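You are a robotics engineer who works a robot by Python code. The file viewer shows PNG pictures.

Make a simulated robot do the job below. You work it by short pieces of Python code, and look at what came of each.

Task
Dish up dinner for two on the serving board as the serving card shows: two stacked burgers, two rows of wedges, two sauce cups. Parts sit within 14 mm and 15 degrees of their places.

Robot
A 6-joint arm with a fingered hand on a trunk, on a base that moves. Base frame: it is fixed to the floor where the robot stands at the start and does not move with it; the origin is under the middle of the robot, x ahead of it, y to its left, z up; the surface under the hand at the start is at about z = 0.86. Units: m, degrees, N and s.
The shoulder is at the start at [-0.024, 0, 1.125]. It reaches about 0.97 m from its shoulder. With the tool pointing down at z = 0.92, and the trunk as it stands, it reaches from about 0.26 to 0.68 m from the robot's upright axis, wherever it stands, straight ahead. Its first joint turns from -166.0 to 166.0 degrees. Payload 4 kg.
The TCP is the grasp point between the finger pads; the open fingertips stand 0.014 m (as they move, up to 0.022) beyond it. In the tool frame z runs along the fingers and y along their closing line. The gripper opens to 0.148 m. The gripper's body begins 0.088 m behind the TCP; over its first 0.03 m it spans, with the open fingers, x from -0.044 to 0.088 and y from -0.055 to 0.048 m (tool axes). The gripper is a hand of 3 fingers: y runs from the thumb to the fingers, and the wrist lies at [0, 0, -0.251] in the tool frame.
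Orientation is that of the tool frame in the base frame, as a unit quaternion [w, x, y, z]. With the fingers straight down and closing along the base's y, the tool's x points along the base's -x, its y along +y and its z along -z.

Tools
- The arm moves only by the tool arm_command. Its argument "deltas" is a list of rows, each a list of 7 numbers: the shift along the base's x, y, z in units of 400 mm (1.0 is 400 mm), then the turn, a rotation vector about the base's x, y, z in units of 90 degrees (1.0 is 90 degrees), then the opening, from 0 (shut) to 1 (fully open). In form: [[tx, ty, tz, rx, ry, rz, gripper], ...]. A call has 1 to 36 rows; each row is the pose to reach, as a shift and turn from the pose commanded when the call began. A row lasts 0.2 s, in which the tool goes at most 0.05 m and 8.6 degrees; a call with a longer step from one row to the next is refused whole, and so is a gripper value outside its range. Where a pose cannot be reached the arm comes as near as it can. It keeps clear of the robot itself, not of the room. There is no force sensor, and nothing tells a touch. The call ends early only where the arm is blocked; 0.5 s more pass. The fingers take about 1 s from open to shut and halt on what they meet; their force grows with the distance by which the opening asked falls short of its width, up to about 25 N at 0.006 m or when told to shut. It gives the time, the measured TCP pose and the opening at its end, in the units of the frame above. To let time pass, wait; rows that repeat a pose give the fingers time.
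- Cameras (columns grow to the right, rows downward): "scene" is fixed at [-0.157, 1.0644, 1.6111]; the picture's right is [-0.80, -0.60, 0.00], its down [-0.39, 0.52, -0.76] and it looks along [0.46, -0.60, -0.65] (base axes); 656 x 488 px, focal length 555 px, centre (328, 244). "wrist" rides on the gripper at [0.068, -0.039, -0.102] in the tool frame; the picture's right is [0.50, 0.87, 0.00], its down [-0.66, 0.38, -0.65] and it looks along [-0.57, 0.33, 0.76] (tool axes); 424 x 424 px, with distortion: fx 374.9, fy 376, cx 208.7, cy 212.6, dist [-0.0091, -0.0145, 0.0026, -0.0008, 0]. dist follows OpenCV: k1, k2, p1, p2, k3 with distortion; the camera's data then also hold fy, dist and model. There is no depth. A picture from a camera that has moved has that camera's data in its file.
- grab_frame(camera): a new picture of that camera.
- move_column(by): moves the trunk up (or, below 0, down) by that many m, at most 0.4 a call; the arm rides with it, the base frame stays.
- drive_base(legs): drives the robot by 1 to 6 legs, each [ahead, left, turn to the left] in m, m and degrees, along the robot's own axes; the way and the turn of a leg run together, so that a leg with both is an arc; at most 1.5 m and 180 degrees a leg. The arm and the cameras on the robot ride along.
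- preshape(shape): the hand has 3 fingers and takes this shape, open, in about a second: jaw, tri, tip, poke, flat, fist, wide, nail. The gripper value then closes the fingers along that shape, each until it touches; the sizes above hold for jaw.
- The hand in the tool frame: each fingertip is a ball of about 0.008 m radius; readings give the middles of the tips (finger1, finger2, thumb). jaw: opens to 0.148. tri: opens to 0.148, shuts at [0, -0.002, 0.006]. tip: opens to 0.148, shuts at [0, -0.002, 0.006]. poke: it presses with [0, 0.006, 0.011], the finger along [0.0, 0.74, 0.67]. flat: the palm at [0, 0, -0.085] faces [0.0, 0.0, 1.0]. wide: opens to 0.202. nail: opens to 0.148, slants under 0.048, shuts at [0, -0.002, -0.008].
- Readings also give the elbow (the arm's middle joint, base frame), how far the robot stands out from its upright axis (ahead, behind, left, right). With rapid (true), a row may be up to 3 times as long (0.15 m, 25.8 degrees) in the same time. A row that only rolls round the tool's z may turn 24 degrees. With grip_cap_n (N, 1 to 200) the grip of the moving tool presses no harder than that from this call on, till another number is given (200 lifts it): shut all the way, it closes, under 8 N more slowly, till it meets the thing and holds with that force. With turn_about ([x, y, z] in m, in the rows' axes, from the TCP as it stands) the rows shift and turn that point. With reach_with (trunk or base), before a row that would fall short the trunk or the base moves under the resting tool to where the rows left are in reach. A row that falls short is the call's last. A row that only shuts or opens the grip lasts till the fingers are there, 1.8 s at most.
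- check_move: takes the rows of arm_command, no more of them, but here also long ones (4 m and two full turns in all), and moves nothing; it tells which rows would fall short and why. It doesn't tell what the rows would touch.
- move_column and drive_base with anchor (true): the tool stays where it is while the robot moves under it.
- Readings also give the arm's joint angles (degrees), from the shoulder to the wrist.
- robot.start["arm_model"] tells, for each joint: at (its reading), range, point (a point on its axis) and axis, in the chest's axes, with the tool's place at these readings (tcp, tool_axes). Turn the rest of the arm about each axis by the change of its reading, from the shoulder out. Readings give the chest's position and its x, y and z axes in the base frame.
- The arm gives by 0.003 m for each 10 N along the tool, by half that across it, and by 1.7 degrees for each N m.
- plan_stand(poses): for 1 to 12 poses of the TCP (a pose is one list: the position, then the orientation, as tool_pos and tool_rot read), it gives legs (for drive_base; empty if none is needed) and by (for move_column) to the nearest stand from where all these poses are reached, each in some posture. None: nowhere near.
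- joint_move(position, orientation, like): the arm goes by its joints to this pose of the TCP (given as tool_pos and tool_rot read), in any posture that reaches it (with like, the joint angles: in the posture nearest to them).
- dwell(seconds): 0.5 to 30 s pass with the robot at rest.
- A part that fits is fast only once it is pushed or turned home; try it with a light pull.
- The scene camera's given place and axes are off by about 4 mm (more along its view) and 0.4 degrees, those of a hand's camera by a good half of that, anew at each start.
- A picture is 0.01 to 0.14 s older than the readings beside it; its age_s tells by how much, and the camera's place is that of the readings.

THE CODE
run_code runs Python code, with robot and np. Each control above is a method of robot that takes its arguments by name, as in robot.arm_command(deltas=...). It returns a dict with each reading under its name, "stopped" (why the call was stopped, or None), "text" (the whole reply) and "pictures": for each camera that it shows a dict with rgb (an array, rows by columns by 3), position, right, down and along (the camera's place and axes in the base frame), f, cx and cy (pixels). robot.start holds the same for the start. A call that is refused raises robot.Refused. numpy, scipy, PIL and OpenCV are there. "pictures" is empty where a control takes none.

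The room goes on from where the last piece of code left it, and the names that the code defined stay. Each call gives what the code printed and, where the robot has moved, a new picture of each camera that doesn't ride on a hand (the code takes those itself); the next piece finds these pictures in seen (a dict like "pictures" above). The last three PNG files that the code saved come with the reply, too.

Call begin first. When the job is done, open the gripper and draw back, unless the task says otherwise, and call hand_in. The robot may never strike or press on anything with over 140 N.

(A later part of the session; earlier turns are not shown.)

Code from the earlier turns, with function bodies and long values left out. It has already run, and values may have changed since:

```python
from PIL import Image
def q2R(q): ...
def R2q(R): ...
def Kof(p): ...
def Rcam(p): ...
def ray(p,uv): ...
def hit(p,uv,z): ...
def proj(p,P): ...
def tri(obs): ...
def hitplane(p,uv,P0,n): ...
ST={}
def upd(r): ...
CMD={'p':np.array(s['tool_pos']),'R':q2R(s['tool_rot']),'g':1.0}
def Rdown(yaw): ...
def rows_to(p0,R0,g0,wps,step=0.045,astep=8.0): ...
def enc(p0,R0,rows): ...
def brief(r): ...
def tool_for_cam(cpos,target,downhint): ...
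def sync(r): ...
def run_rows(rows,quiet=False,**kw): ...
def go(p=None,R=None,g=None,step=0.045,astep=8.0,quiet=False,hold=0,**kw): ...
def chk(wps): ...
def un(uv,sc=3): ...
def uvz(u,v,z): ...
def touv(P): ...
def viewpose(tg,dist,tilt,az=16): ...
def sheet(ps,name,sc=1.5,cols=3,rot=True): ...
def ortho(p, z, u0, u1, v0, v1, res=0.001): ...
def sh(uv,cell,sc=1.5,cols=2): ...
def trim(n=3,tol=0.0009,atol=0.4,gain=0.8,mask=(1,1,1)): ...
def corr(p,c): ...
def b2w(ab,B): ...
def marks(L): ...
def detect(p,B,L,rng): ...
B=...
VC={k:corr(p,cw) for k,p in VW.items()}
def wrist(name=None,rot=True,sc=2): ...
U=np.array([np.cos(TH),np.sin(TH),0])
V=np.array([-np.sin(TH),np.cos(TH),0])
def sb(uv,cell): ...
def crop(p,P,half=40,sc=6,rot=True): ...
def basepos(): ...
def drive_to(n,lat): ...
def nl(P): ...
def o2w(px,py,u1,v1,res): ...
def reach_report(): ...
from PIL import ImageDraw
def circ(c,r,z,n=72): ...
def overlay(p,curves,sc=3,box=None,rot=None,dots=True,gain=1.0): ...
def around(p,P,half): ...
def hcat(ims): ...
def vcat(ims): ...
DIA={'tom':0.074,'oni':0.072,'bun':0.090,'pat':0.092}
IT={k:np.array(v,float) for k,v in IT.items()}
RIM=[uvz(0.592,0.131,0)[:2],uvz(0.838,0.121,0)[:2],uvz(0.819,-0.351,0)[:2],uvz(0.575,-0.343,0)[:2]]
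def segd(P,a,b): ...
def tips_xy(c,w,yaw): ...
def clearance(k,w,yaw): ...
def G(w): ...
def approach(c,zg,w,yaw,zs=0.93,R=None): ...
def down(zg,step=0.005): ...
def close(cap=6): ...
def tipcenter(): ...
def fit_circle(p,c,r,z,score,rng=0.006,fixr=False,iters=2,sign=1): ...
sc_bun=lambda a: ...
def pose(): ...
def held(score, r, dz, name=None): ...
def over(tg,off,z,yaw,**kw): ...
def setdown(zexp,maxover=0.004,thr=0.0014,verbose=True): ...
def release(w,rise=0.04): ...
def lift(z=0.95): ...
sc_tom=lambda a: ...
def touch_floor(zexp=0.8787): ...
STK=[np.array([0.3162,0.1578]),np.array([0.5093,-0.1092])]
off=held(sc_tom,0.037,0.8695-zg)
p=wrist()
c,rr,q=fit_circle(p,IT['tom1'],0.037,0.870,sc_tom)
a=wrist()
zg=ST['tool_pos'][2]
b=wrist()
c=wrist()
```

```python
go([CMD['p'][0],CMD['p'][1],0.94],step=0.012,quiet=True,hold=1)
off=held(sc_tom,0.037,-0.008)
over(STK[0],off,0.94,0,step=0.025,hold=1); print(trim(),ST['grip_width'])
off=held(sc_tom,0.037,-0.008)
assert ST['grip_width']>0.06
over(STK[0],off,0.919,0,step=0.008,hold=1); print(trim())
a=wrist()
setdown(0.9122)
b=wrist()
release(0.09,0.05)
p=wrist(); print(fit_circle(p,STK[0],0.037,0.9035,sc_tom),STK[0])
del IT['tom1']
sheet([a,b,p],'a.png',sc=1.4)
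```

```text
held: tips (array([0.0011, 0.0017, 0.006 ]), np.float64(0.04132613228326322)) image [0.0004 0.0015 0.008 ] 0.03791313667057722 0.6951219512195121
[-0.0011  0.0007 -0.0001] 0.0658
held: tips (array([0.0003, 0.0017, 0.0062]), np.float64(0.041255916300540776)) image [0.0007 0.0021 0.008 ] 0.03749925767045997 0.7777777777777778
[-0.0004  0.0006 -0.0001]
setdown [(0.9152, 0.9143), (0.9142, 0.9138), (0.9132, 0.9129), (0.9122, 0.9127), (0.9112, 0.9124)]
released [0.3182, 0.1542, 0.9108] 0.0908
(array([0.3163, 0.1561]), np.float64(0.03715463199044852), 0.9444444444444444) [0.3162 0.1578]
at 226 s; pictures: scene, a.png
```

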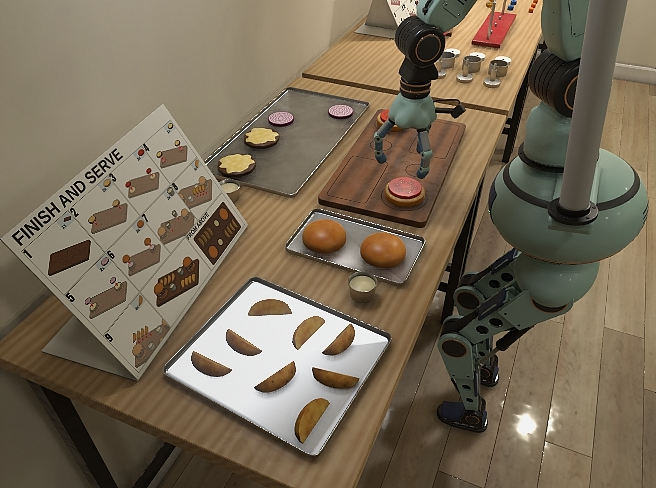

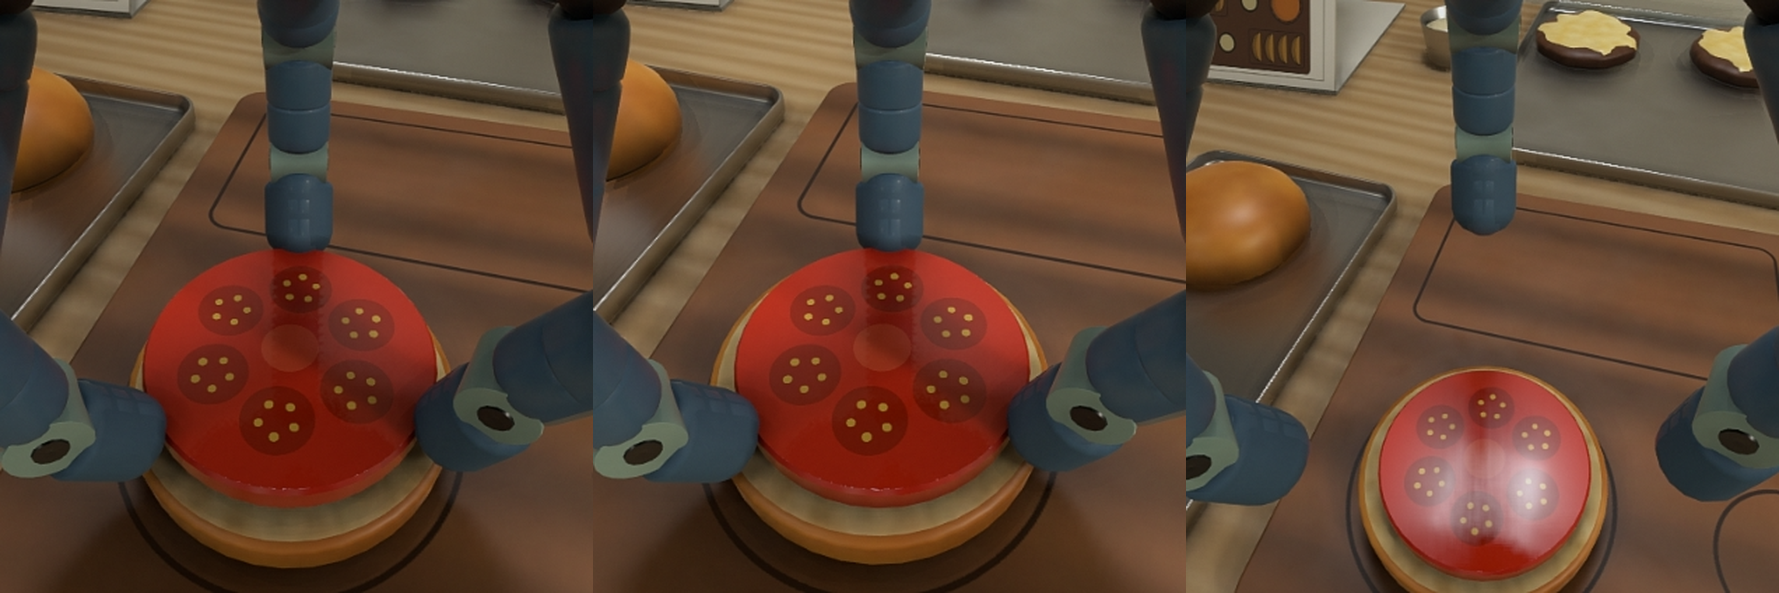

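```python
go([0.50,0.12,0.99],Rdown(-20),quiet=True)
r=drive_to(0.10,-0.04)
for k in ('pat1','pat2'): print(k,[(y,int(clearance(k,0.106,y)*1000)) for y in range(-75,55,5)])
go([0.71,0.14,0.96],Rdown(-30),g=G(0.106),quiet=True,hold=1); print(trim())
PA=wrist()
go([0.68,0.23,0.96],Rdown(0),quiet=True,hold=1); print(trim())
PB=wrist()
sc_pat=lambda a:-a[...,2]
cv=[]
for k,p in (('pat2',PA),('pat1',PB)):
    c,rr,q=fit_circle(p,IT[k],0.046,0.872,sc_pat); print(k,c,rr,q,IT[k]); cv+=[circ(c,rr,0.872)]
hcat([overlay(PA,cv,sc=2),overlay(PB,cv,sc=2)]).save('a.png')
```

```text
t=229.1 pos [0.4873, 0.1694, 0.9905] rot [0.0, 0.172, 0.985, -0.001] w 0.0909 j [-13.4, 14.9, 0.0, 112.2, -2.4, 45.6, -42.0] stop None
base (np.float64(0.1031), np.float64(-0.0454), 12.9) [-0.275, 0.042] [0.0551, -0.0345, 1.1287]
pat1 [(-75, 0), (-70, 2), (-65, 4), (-60, 6), (-55, 7), (-50, 7), (-45, 6), (-40, 4), (-35, 2), (-30, 0), (-25, 0), (-20, 0), (-15, -1), (-10, -4), (-5, -8), (0, -8), (5, -4), (10, 0), (15, 1), (20, -3), (25, -7), (30, -8), (35, -5), (40, -2), (45, 0), (50, 2)]
pat2 [(-75, 21), (-70, 16), (-65, 12), (-60, 8), (-55, 5), (-50, 2), (-45, 0), (-40, -2), (-35, -4), (-30, -6), (-25, -7), (-20, -7), (-15, -7), (-10, -7), (-5, -6), (0, -5), (5, -3), (10, -1), (15, 1), (20, 4), (25, 7), (30, 11), (35, 15), (40, 20), (45, 21), (50, 16)]
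[-0.0007  0.0005  0.    ]
[-0.0002  0.0007  0.0009]
pat2 [0.7579 0.1478] 0.048080686180260186 0.4875 [0.7551 0.1487]
pat1 [0.7189 0.2807] 0.04854764777919264 0.42028985507246375 [0.7174 0.2804]
at 235 s; pictures: scene, a.png
```

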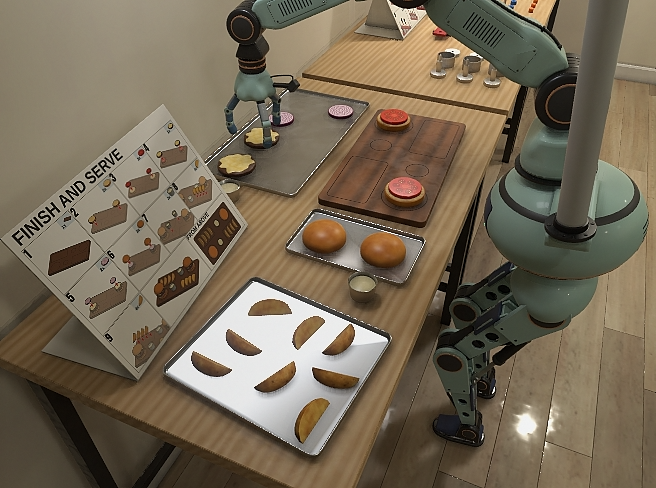

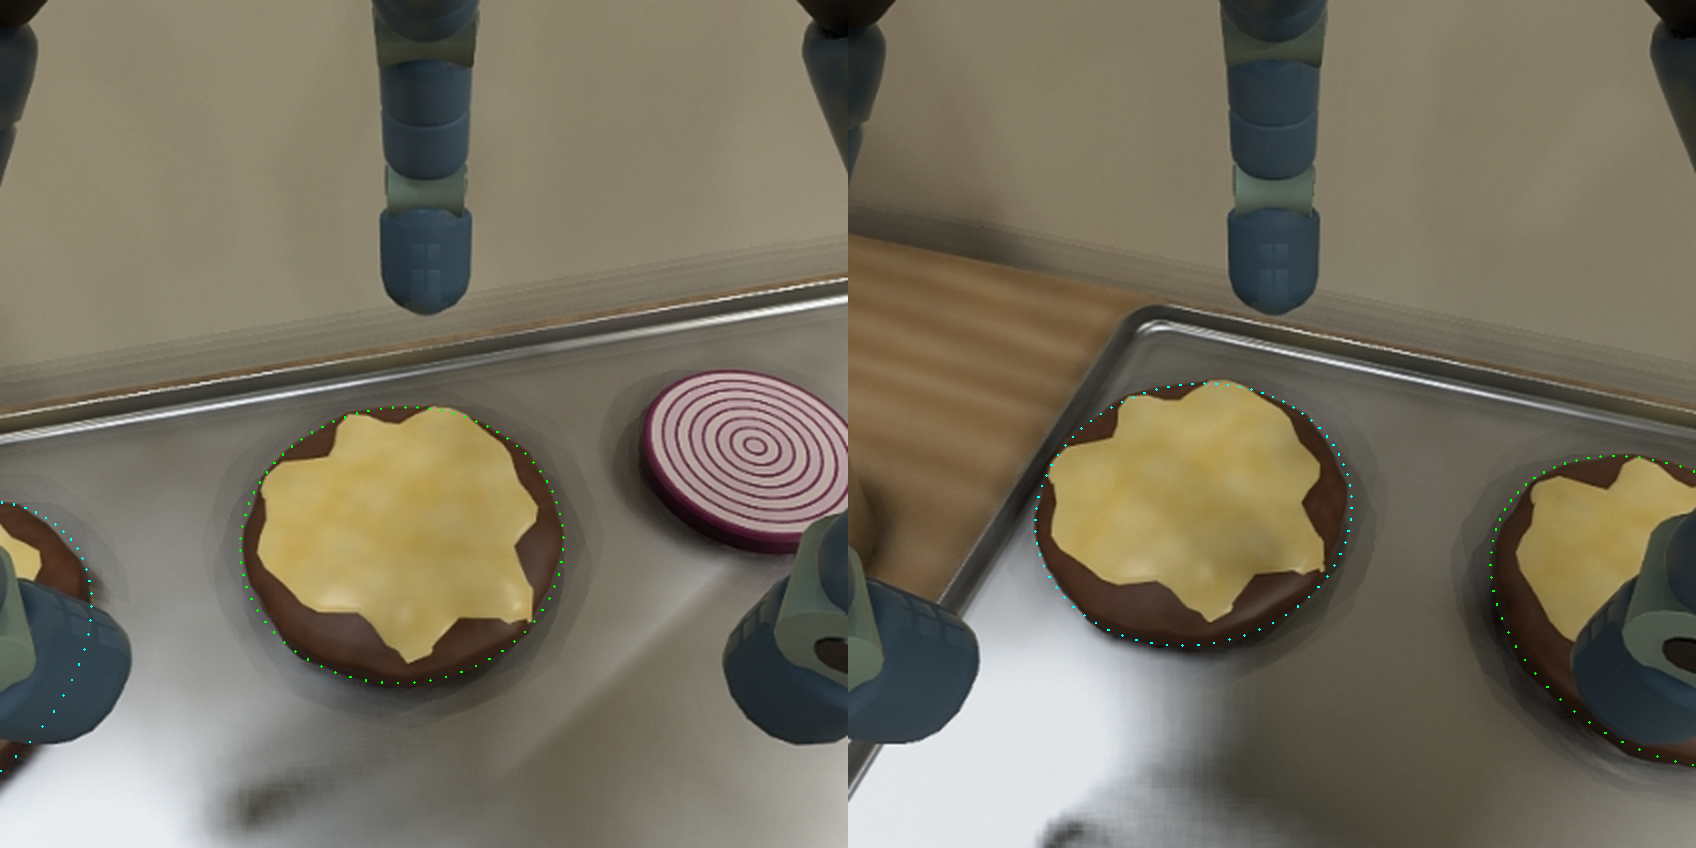

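```python
DIA['pat']=0.095; IT['pat2']=np.array([0.757,0.148]); IT['pat1']=np.array([0.7185,0.2806])
print(clearance('pat2',0.11,43),chk([((*IT['pat2'],0.93),Rdown(43)),((*IT['pat2'],0.88),Rdown(43))]))
go([0.73,0.15,0.96],Rdown(43),g=G(0.11),quiet=True)
approach(IT['pat2'],0.881,0.11,43)
down(0.8805); print(trim()); a=wrist()
close(7); zg=ST['tool_pos'][2]; b=wrist()
go(CMD['p']+[0,0,0.016],step=0.004,hold=1); print(ST['fingertips']); c=wrist()
sheet([a,b,c],'a.png',sc=1.4)
```

```text
0.020042891244895555 every row is in reach
over [0.7583 0.1479 0.9036] 0.1094
down [ 0.0008  0.0009 -0.0007] [0.7578, 0.1489, 0.8798] 0.1094 [[0.0545, 0.0313, 0.0057], [-0.0544, 0.0314, 0.0072], [-0.0001, -0.0616, 0.0063]]
[-0.001  -0.0006 -0.0005]
closed [0.7561, 0.1476, 0.8797] 0.0895 [[0.0466, 0.0266, 0.006], [-0.0451, 0.0257, 0.0053], [0.0, -0.0528, 0.006]]
t=248.3 pos [0.7564, 0.1489, 0.8953] rot [-0.002, -0.365, 0.931, 0.0] w 0.0895 j [-1.5, 59.8, 0.0, 43.3, -0.2, 69.5, -118.0] stop None
[[0.0466, 0.0266, 0.006], [-0.0451, 0.0257, 0.0053], [0.0, -0.0528, 0.006]]
at 248 s; pictures: scene, a.png
```

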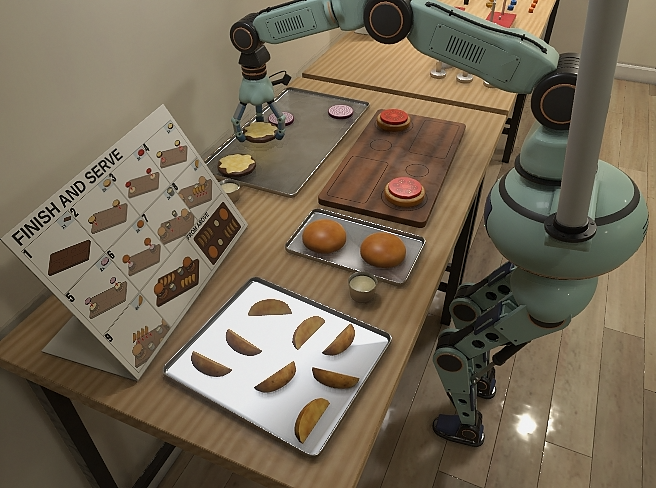

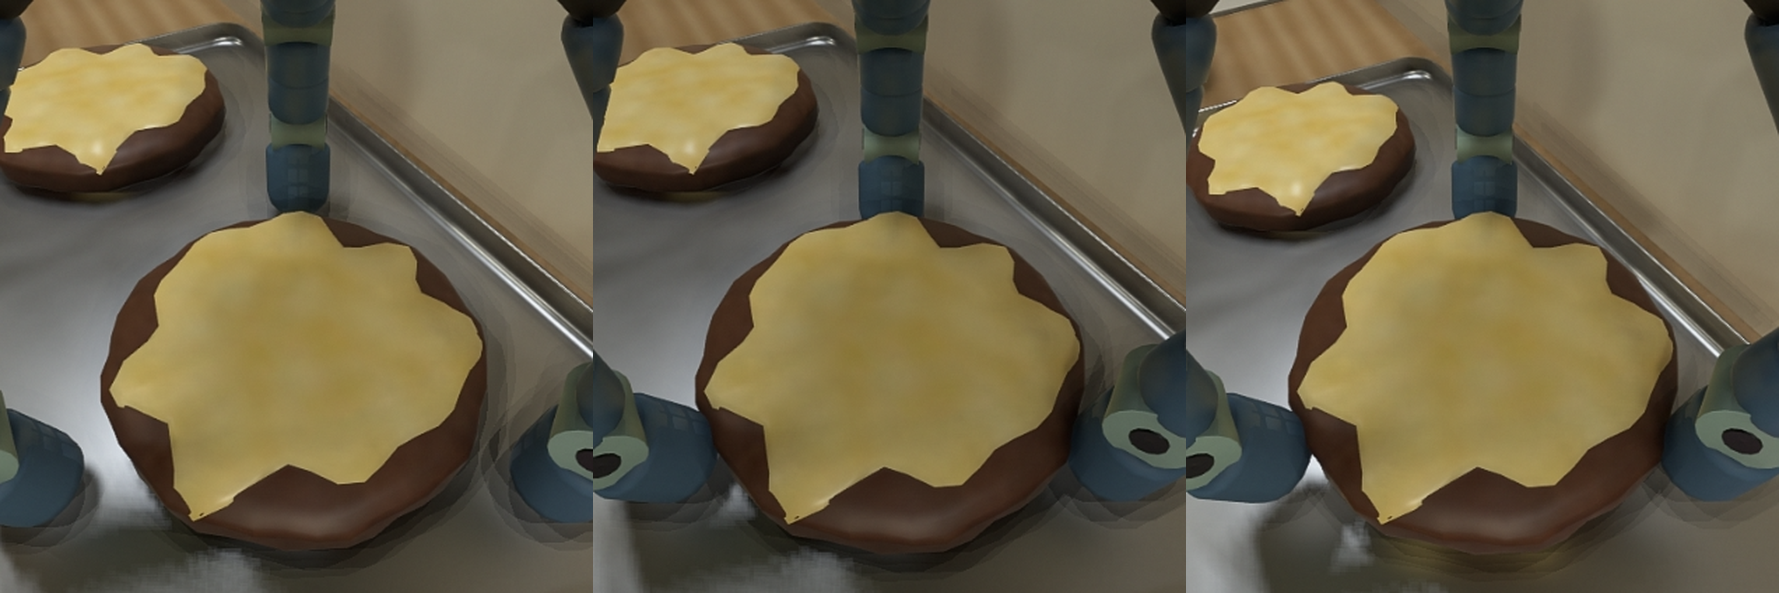

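```python
go([CMD['p'][0],CMD['p'][1],0.95],step=0.012,quiet=True,hold=1)
off=tipcenter()[0]; print(off)
STK[1]=np.array([0.5098,-0.1088])
over(STK[1],off,0.95,0,step=0.025,astep=5,hold=1); print(trim(),ST['grip_width'])
off=(off+tipcenter()[0])/2; o2=held(sc_pat,0.0475,0.872-zg,'b.png')
assert ST['grip_width']>0.08
over(STK[1],off,0.929,0,step=0.008,hold=1); print(trim())
a=wrist()
setdown(zg+0.0423)
b=wrist()
release(0.112,0.05)
p=wrist(); print(fit_circle(p,STK[1],0.0475,0.914,sc_pat),STK[1])
del IT['pat2']
sheet([a,b,p],'a.png',sc=1.4)
```

```text
[ 0.001  -0.      0.0058]
[-0.0016  0.0007 -0.0002] 0.089
held: tips (array([ 0.0002, -0.0011,  0.0062]), np.float64(0.052437354546832994)) image [-0.0044  0.0018  0.0077] 0.04889316270170994 0.5384615384615384
[ 0.0005 -0.0002  0.0005]
setdown [(0.925, 0.9251), (0.924, 0.9244), (0.923, 0.9241), (0.922, 0.923), (0.921, 0.9218), (0.92, 0.9201), (0.919, 0.9198), (0.918, 0.9197)]
released [0.5103, -0.1064, 0.9197] 0.1112
(array([ 0.5122, -0.1071]), np.float64(0.04755148626885506), 0.8148148148148148) [ 0.5098 -0.1088]
at 265 s; pictures: scene, b.png, a.png
```

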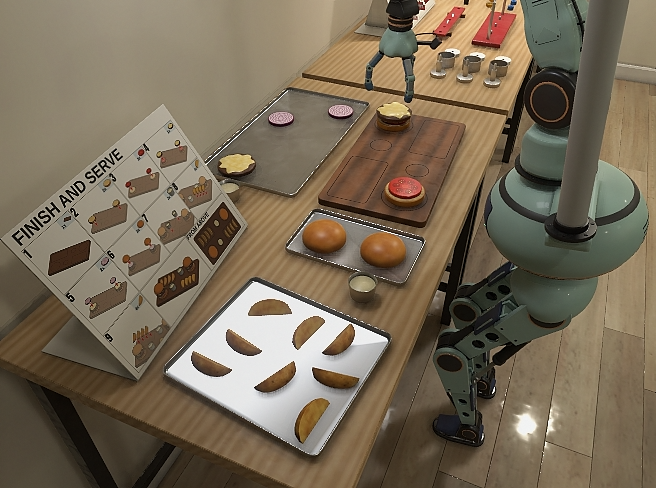

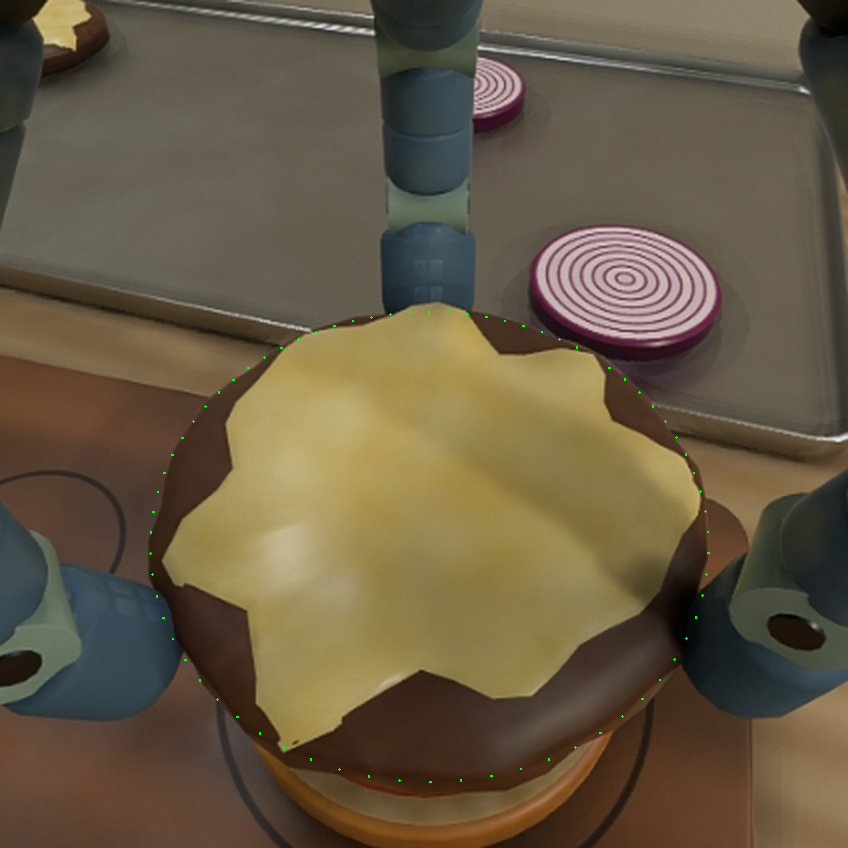

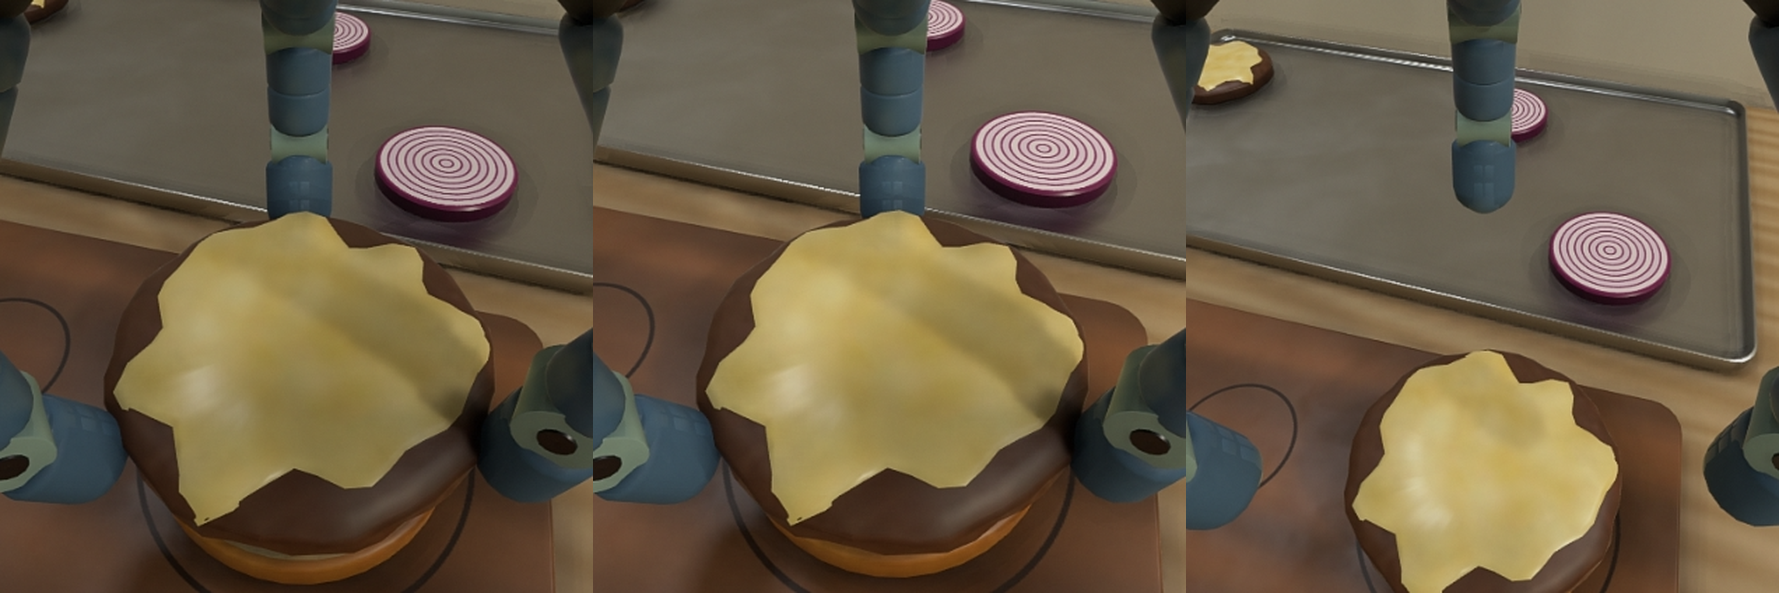

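```python
go([0.66,0.24,0.97],Rdown(13),g=G(0.106),quiet=True,hold=1); print(trim())
PC=wrist()
def orthoim(p,z,c,half,res=0.00025,curves=(),gain=1.0):
    u,v,_=touv(np.r_[c[:2],0]); im=Image.fromarray(np.clip(ortho(p,z,u-half,u+half,v-half,v+half,res)*gain,0,255).astype(np.uint8)); d=ImageDraw.Draw(im)
    cols=[(0,255,0),(0,255,255),(255,255,0),(255,0,255)]
    for i,cv in enumerate(curves):
        for P in np.array(cv).reshape(-1,np.array(cv).shape[-1]):
            uu,vv,_=touv(np.r_[P[:2],0]); x=(v+half-vv)/res; y=(u+half-uu)/res; d.ellipse((x-1,y-1,x+1,y+1),fill=cols[i%4])
    return im
cv=[circ(IT['pat1'],0.0475,0)]+[circ(t,0.009,0,24) for t in tips_xy(IT['pat1'],0.106,13)]
hcat([orthoim(PC,0.874,IT['pat1'],0.1,curves=cv),orthoim(VC['tray1'],0.874,IT['pat1'],0.1,curves=cv)]).save('a.png')
```

```text
[0.0014 0.0006 0.0005]
at 269 s; pictures: scene, a.png
```

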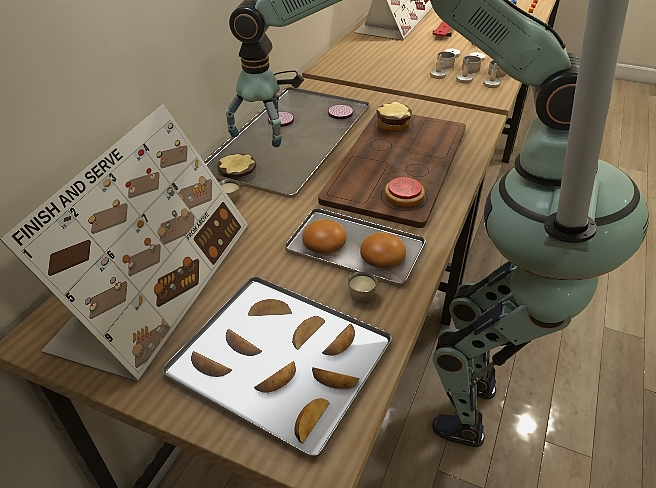

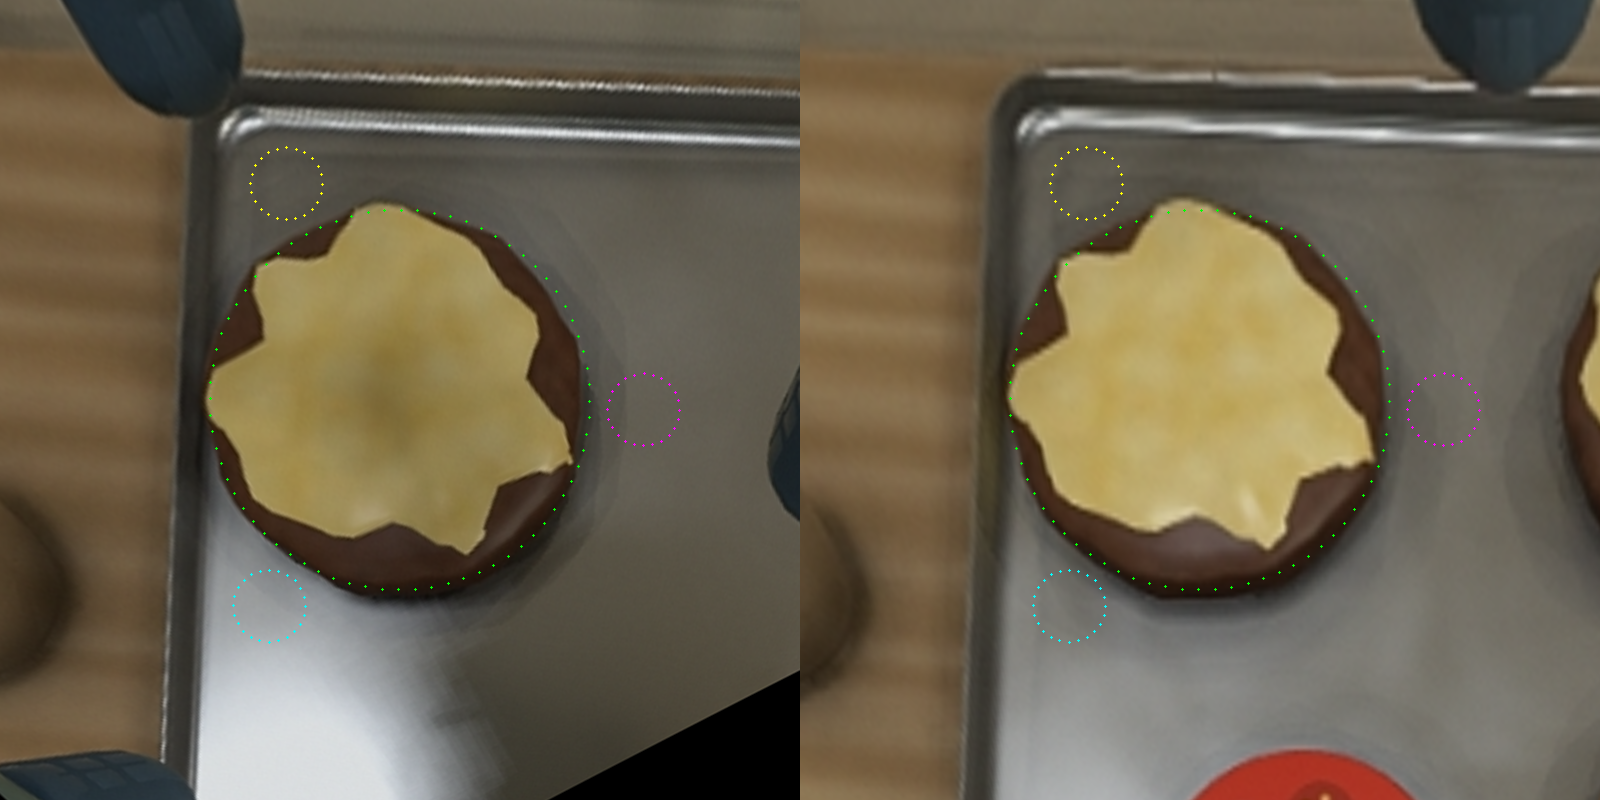

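```python
c=IT['pat1']+(-0.0005*U+0.0005*V)[:2]
print(chk([((*c,0.93),Rdown(13)),((*c,0.88),Rdown(13))]))
approach(c,0.881,0.107,13)
down(0.8805); print(trim()); a=wrist()
close(7); zg=ST['tool_pos'][2]; b=wrist()
go(CMD['p']+[0,0,0.016],step=0.004,hold=1); print(ST['fingertips']); c=wrist()
sheet([a,b,c],'a.png',sc=1.4)
```

```text
every row is in reach
over [0.7174 0.2807 0.9024] 0.106
down [ 0.0006 -0.0015 -0.0001] [0.7185, 0.2794, 0.8804] 0.106 [[0.0534, 0.0294, 0.0064], [-0.054, 0.0308, 0.0068], [0.0002, -0.0614, 0.0054]]
[-0.001  -0.0005  0.    ]
closed [0.7169, 0.2804, 0.8802] 0.0904 [[0.0446, 0.025, 0.0057], [-0.0456, 0.0256, 0.0059], [-0.0005, -0.0546, 0.0057]]
t=279.3 pos [0.7162, 0.2805, 0.897] rot [0.001, -0.113, 0.994, -0.001] w 0.0902 j [-13.0, 62.0, 0.0, 38.9, -2.0, 71.6, -76.1] stop None
[[0.0446, 0.025, 0.0057], [-0.0456, 0.0256, 0.0059], [-0.0005, -0.0546, 0.0057]]
at 279 s; pictures: scene, a.png
```

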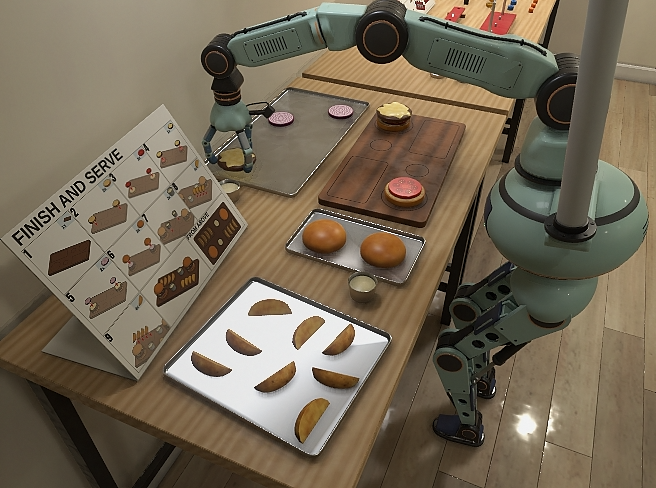

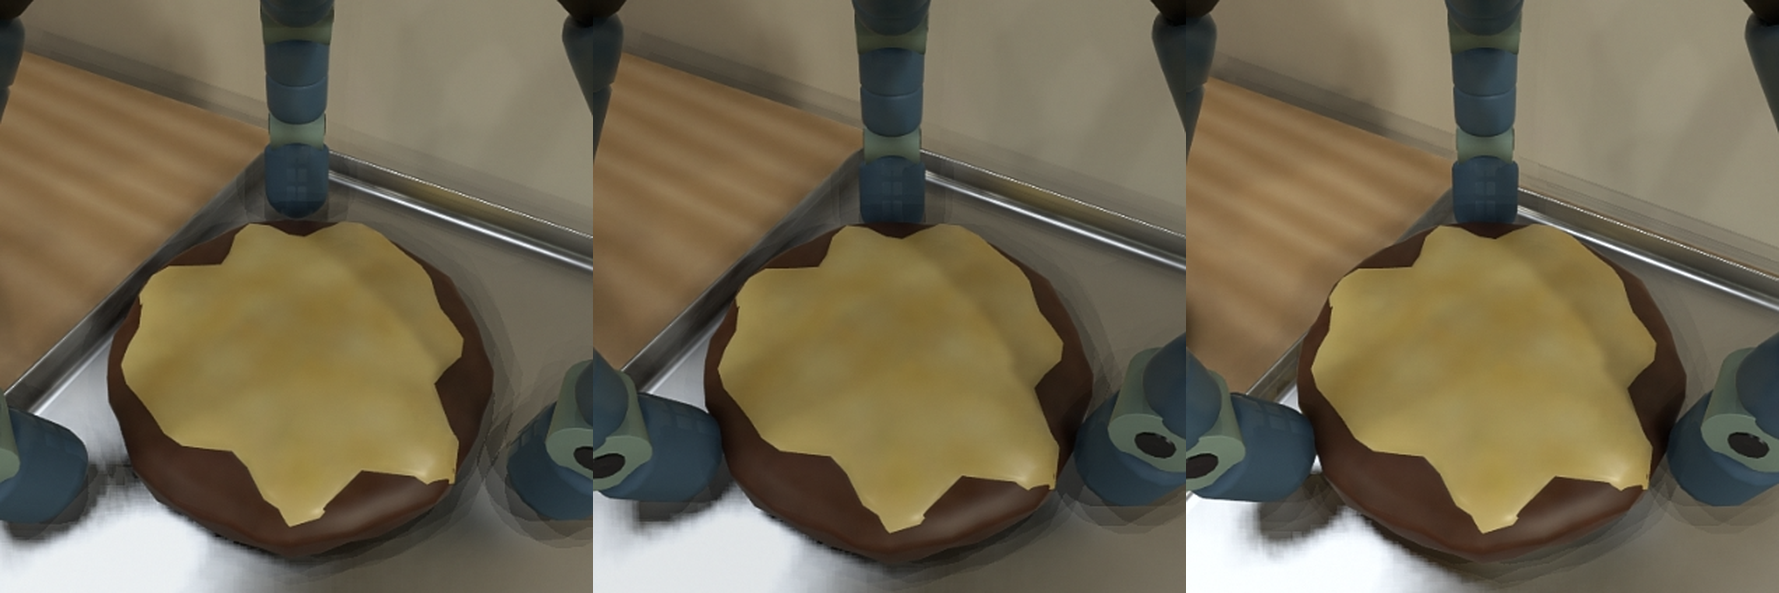

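```python
go([CMD['p'][0],CMD['p'][1],0.955],step=0.012,quiet=True,hold=1)
go([0.50,0.20,0.955],step=0.025,quiet=True,hold=1)
r=drive_to(0.10,-0.088)
off=tipcenter()[0]; print(off)
print(chk([((*STK[0],0.955),Rdown(13)),((*STK[0],0.92),Rdown(13))]))
over(STK[0],off,0.955,13,step=0.025,astep=5,hold=1); print(trim(),ST['grip_width'])
off=(off+tipcenter()[0])/2; o2=held(sc_pat,0.0475,0.874-zg)
off=off+np.array([-0.001,0.0005,0])
assert ST['grip_width']>0.08
over(STK[0],off,0.929,13,step=0.008,hold=1); print(trim())
a=wrist()
setdown(zg+0.041)
b=wrist()
release(0.112,0.05)
p=wrist(); print(fit_circle(p,STK[0],0.0475,0.914,sc_pat),STK[0])
del IT['pat1']
sheet([a,b,p],'a.png',sc=1.4)
```

```text
t=284.7 pos [0.5066, 0.1587, 0.9548] rot [0.0, -0.113, 0.994, -0.001] w 0.0907 j [-16.3, 21.4, 0.0, 108.5, -3.4, 42.8, -71.0] stop None
base (np.float64(0.0978), np.float64(-0.0904), 13.2) [-0.275, 0.042] [0.0619, -0.0779, 1.13]
[-0.0005 -0.0018  0.0059]
every row is in reach
[0.0009 0.0001 0.0002] 0.0907
held: tips (array([-0.0004, -0.0017,  0.006 ]), np.float64(0.05285428468633529)) image [ 0.0009 -0.0017  0.0062] 0.04770323830883045 0.654320987654321
[0.0011 0.0008 0.0009]
setdown [(0.9242, 0.924), (0.9232, 0.9232), (0.9222, 0.9219), (0.9212, 0.922), (0.9202, 0.9217)]
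released [0.3144, 0.1583, 0.9211] 0.1109
(array([0.3153, 0.1587]), np.float64(0.0475683724542554), 0.703125) [0.3162 0.1578]
at 298 s; pictures: scene, a.png
```

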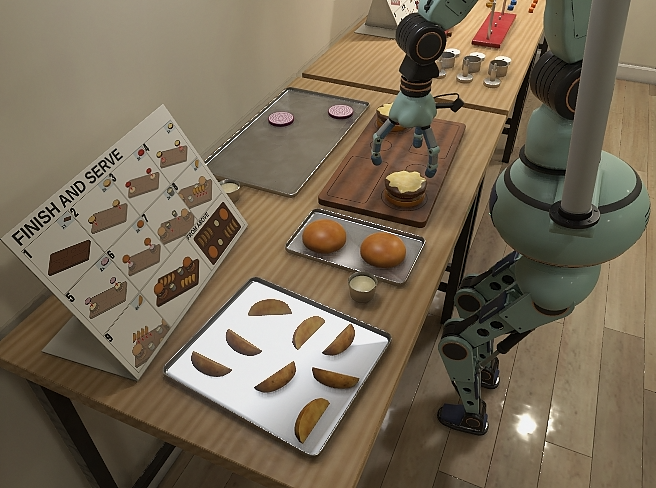

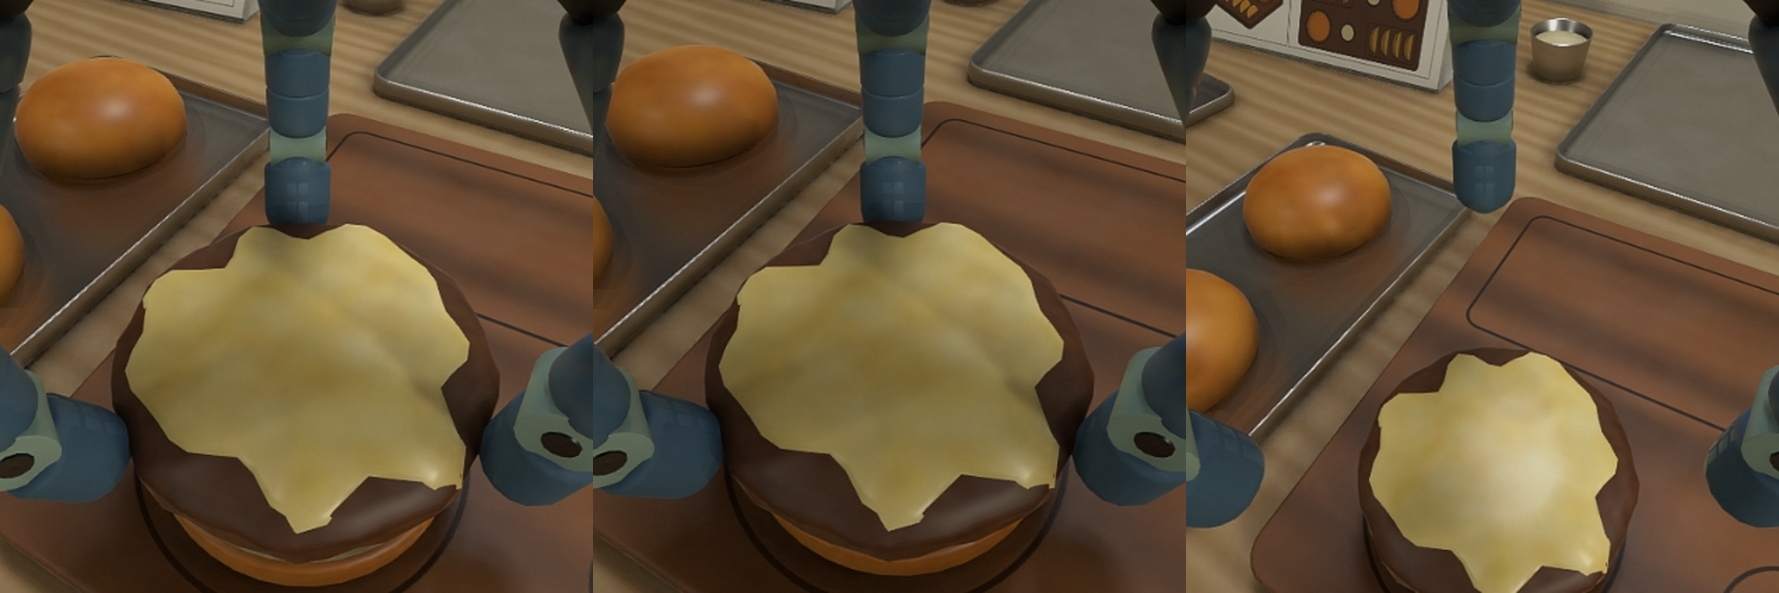

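```python
go(CMD['p']+[0.03,0,0.03],quiet=True)
p,R=viewpose((*STK[1],0.935),0.28,74,-62); print(p,chk([(p,R)]),p+R.apply(np.array(ST['fingertips'])))
go(p,R,hold=1); trim()
SV=wrist()
cv=[circ(STK[1],0.045,0.8978),circ(STK[1],0.037,0.9055),circ(STK[1],0.036,0.925),circ(STK[1],0.051,B[3])]
bx=around(SV,(*STK[1],0.905),85)
hcat([overlay(SV,[],sc=5,box=bx,gain=1.3),overlay(SV,cv,sc=5,box=bx,gain=1.3)]).save('a.png')
```

```text
[0.4407 0.0207 0.9708] every row is in reach [[ 0.4782  0.0668  0.9482]
 [ 0.467  -0.0302  1.0002]
 [ 0.3806  0.0154  0.9476]]
t=301.5 pos [0.4394, 0.0212, 0.9711] rot [0.272, 0.691, 0.665, -0.08] w 0.111 j [-24.3, 12.1, 0.0, 132.4, -51.3, 48.2, 81.4] stop None
at 303 s; pictures: scene, a.png
```

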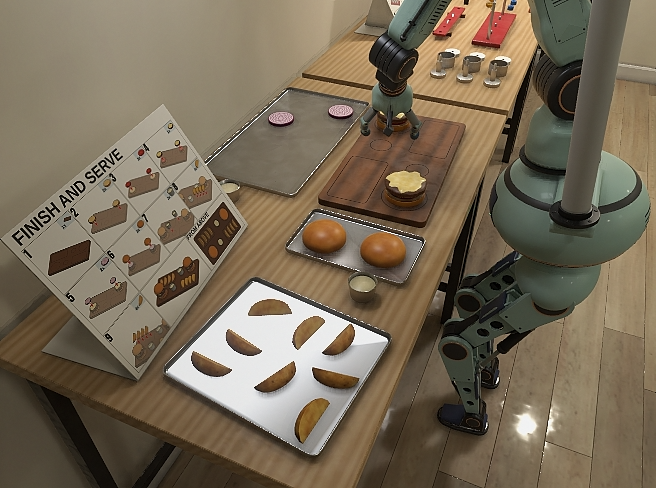

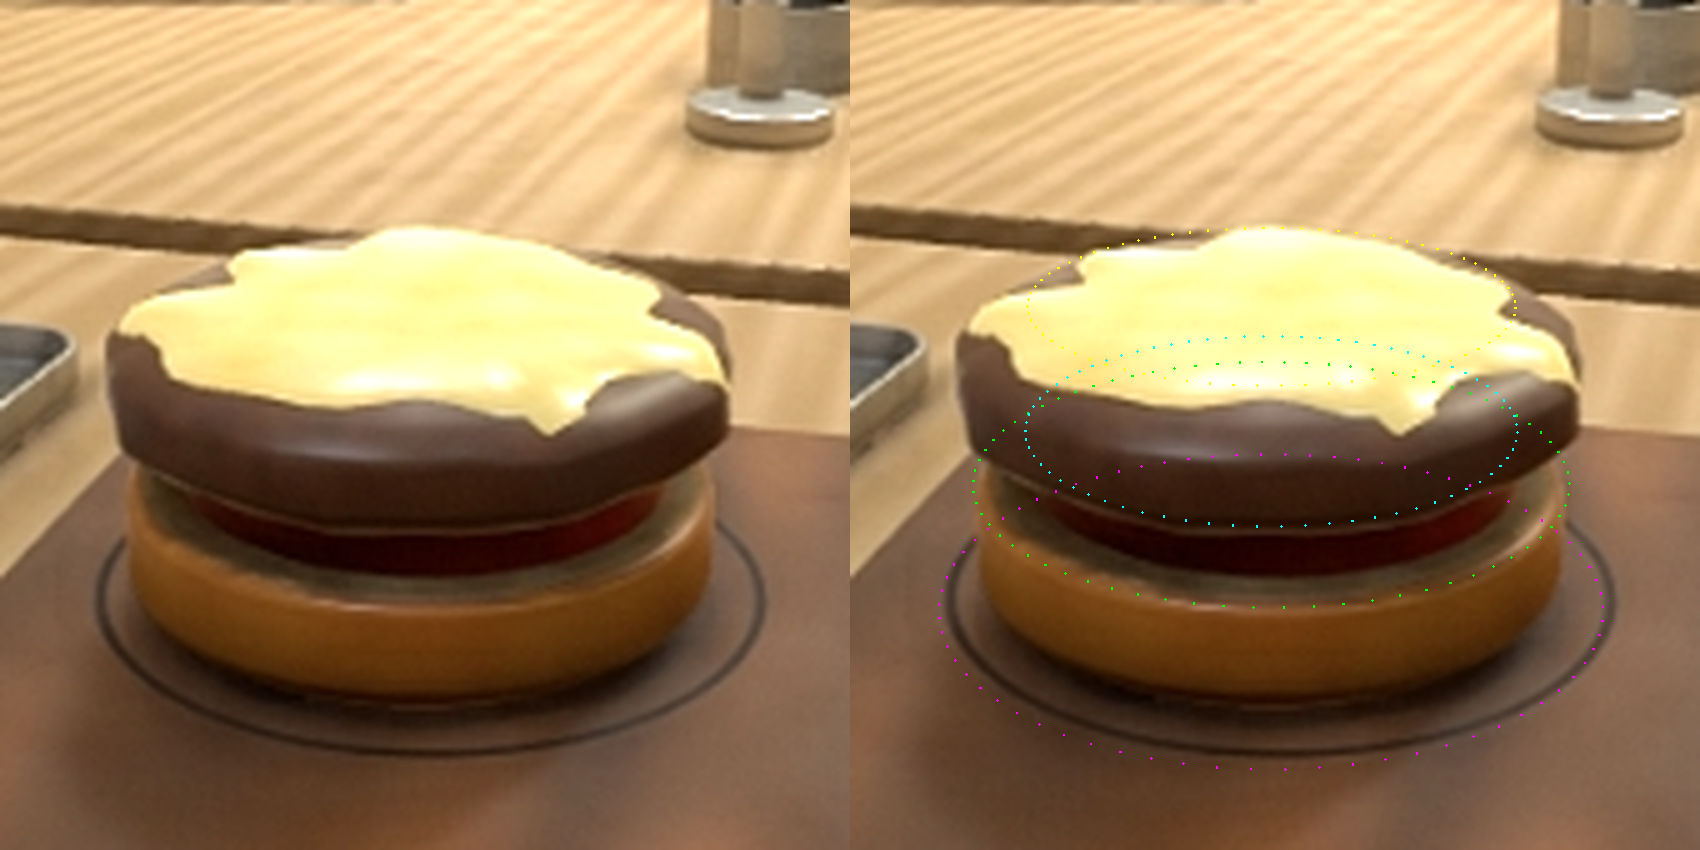

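```python
go(CMD['p']+[0,0,0.03],quiet=True)
go([0.60,0.03,1.0],Rdown(0),quiet=True)
def clearance(k,w,yaw):
    from matplotlib.path import Path
    m=1
    for t in tips_xy(IT[k],w,yaw):
        for kk,v in IT.items():
            if kk!=k: m=min(m,np.linalg.norm(t-v)-DIA[kk[:3]]/2-0.010)
        for i in range(4):
            a,b=RIM[i],RIM[(i+1)%4]; e=(b-a)/np.linalg.norm(b-a); m=min(m,(e[1]*(t-a)[0]-e[0]*(t-a)[1])-0.010)
    return m
import sys,types
if 'matplotlib' not in sys.modules:
    def clearance(k,w,yaw):
        m=1
        for t in tips_xy(IT[k],w,yaw):
            for kk,v in IT.items():
                if kk!=k: m=min(m,np.linalg.norm(t-v)-DIA[kk[:3]]/2-0.010)
            for i in range(4):
                a,b=RIM[i],RIM[(i+1)%4]; e=(b-a)/np.linalg.norm(b-a); m=min(m,(e[1]*(t-a)[0]-e[0]*(t-a)[1])-0.010)
        return m
for k in ('oni1','oni2'): print(k,[(y,int(clearance(k,0.086,y)*1000)) for y in range(-75,55,10)])
sc_oni=lambda a:a[...,0]-a[...,1]*1.0+0.3*a[...,2]
go([0.75,0.02,0.95],Rdown(38),g=G(0.086),quiet=True,hold=1); print(trim())
p=wrist()
overlay(p,[circ(IT['oni2'],0.036,0.8715),np.r_[IT['oni2'],0.8715]],sc=2).save('a.png')
```

```text
oni1 [(-75, -9), (-65, -8), (-55, -6), (-45, -2), (-35, 3), (-25, 9), (-15, 14), (-5, 7), (5, 1), (15, -3), (25, -7), (35, -9), (45, -9)]
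oni2 [(-75, 20), (-65, 12), (-55, 6), (-45, 2), (-35, -1), (-25, -3), (-15, -3), (-5, -2), (5, 0), (15, 3), (25, 9), (35, 15), (45, 20)]
[ 0.0011  0.0002 -0.0005]
at 310 s; pictures: scene, a.png
```

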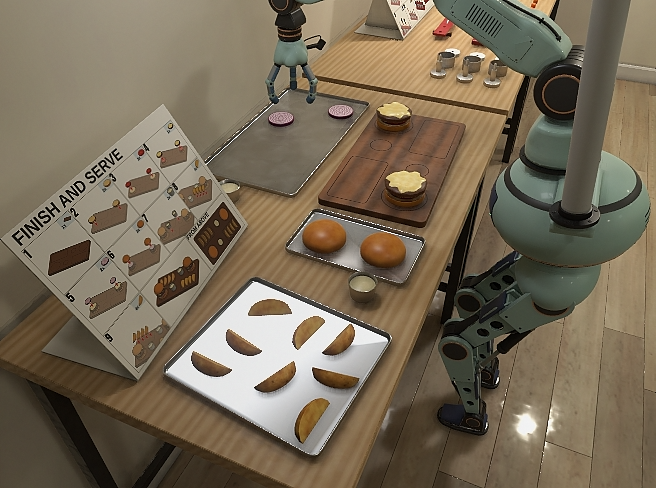

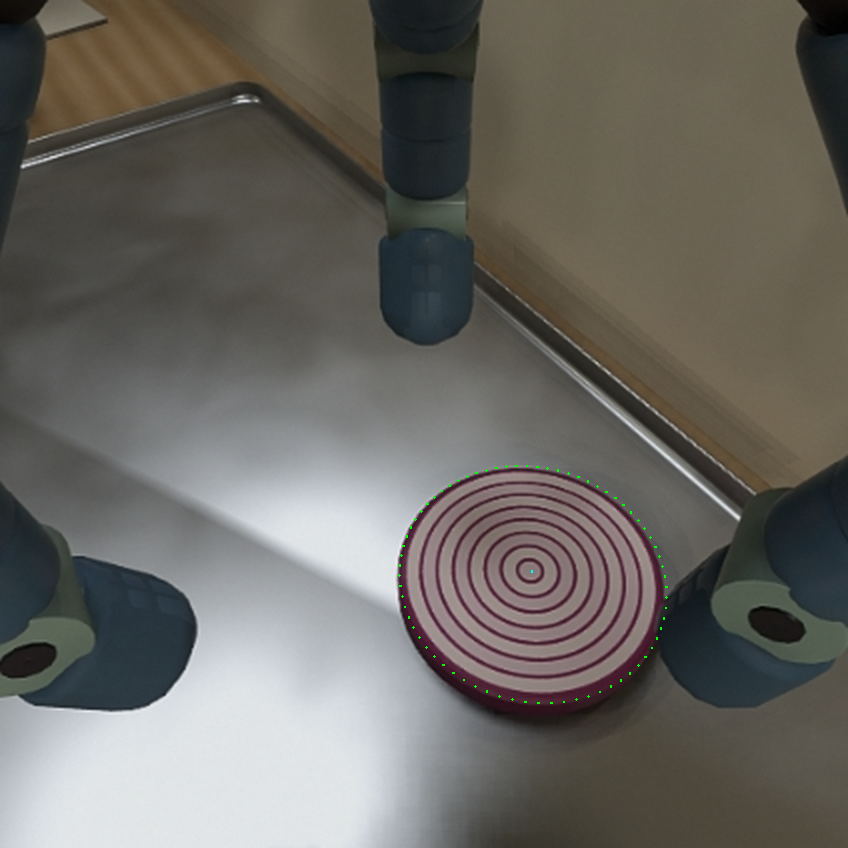

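```python
approach(IT['oni2']+[-0.0003,0.0004],0.879,0.086,40)
touch_floor()
a=wrist()
close(5); zg=ST['tool_pos'][2]; b=wrist()
go(CMD['p']+[0,0,0.016],step=0.004,hold=1); print(ST['fingertips']); c=wrist()
sheet([a,b,c],'a.png',sc=1.4)
```

```text
over [0.788  0.0343 0.9016] 0.0851
down [0.0001 0.0011 0.001 ] [0.7878, 0.0359, 0.8837] 0.0851 [[0.0425, 0.025, 0.0062], [-0.0438, 0.0245, 0.0062], [0.0001, -0.0509, 0.0054]]
setdown [(0.8817, 0.8829), (0.8807, 0.8821), (0.8797, 0.8801), (0.8787, 0.8797), (0.8777, 0.8794)]
floor [0.7875, 0.0344, 0.8792] [0.7877 0.0348 0.8787] [0.001, -0.344, 0.939, -0.001] 0.0854
closed [0.7876, 0.0344, 0.8792] 0.0657 [[0.0361, 0.0212, 0.0064], [-0.0356, 0.0204, 0.0057], [0.0001, -0.0391, 0.0049]]
t=322.9 pos [0.7885, 0.0344, 0.8957] rot [0.001, -0.344, 0.939, -0.001] w 0.0657 j [4.6, 62.7, 0.0, 37.6, 0.6, 72.1, -121.7] stop None
[[0.0361, 0.0212, 0.0064], [-0.0356, 0.0204, 0.0057], [0.0001, -0.0391, 0.0049]]
at 323 s; pictures: scene, a.png
```

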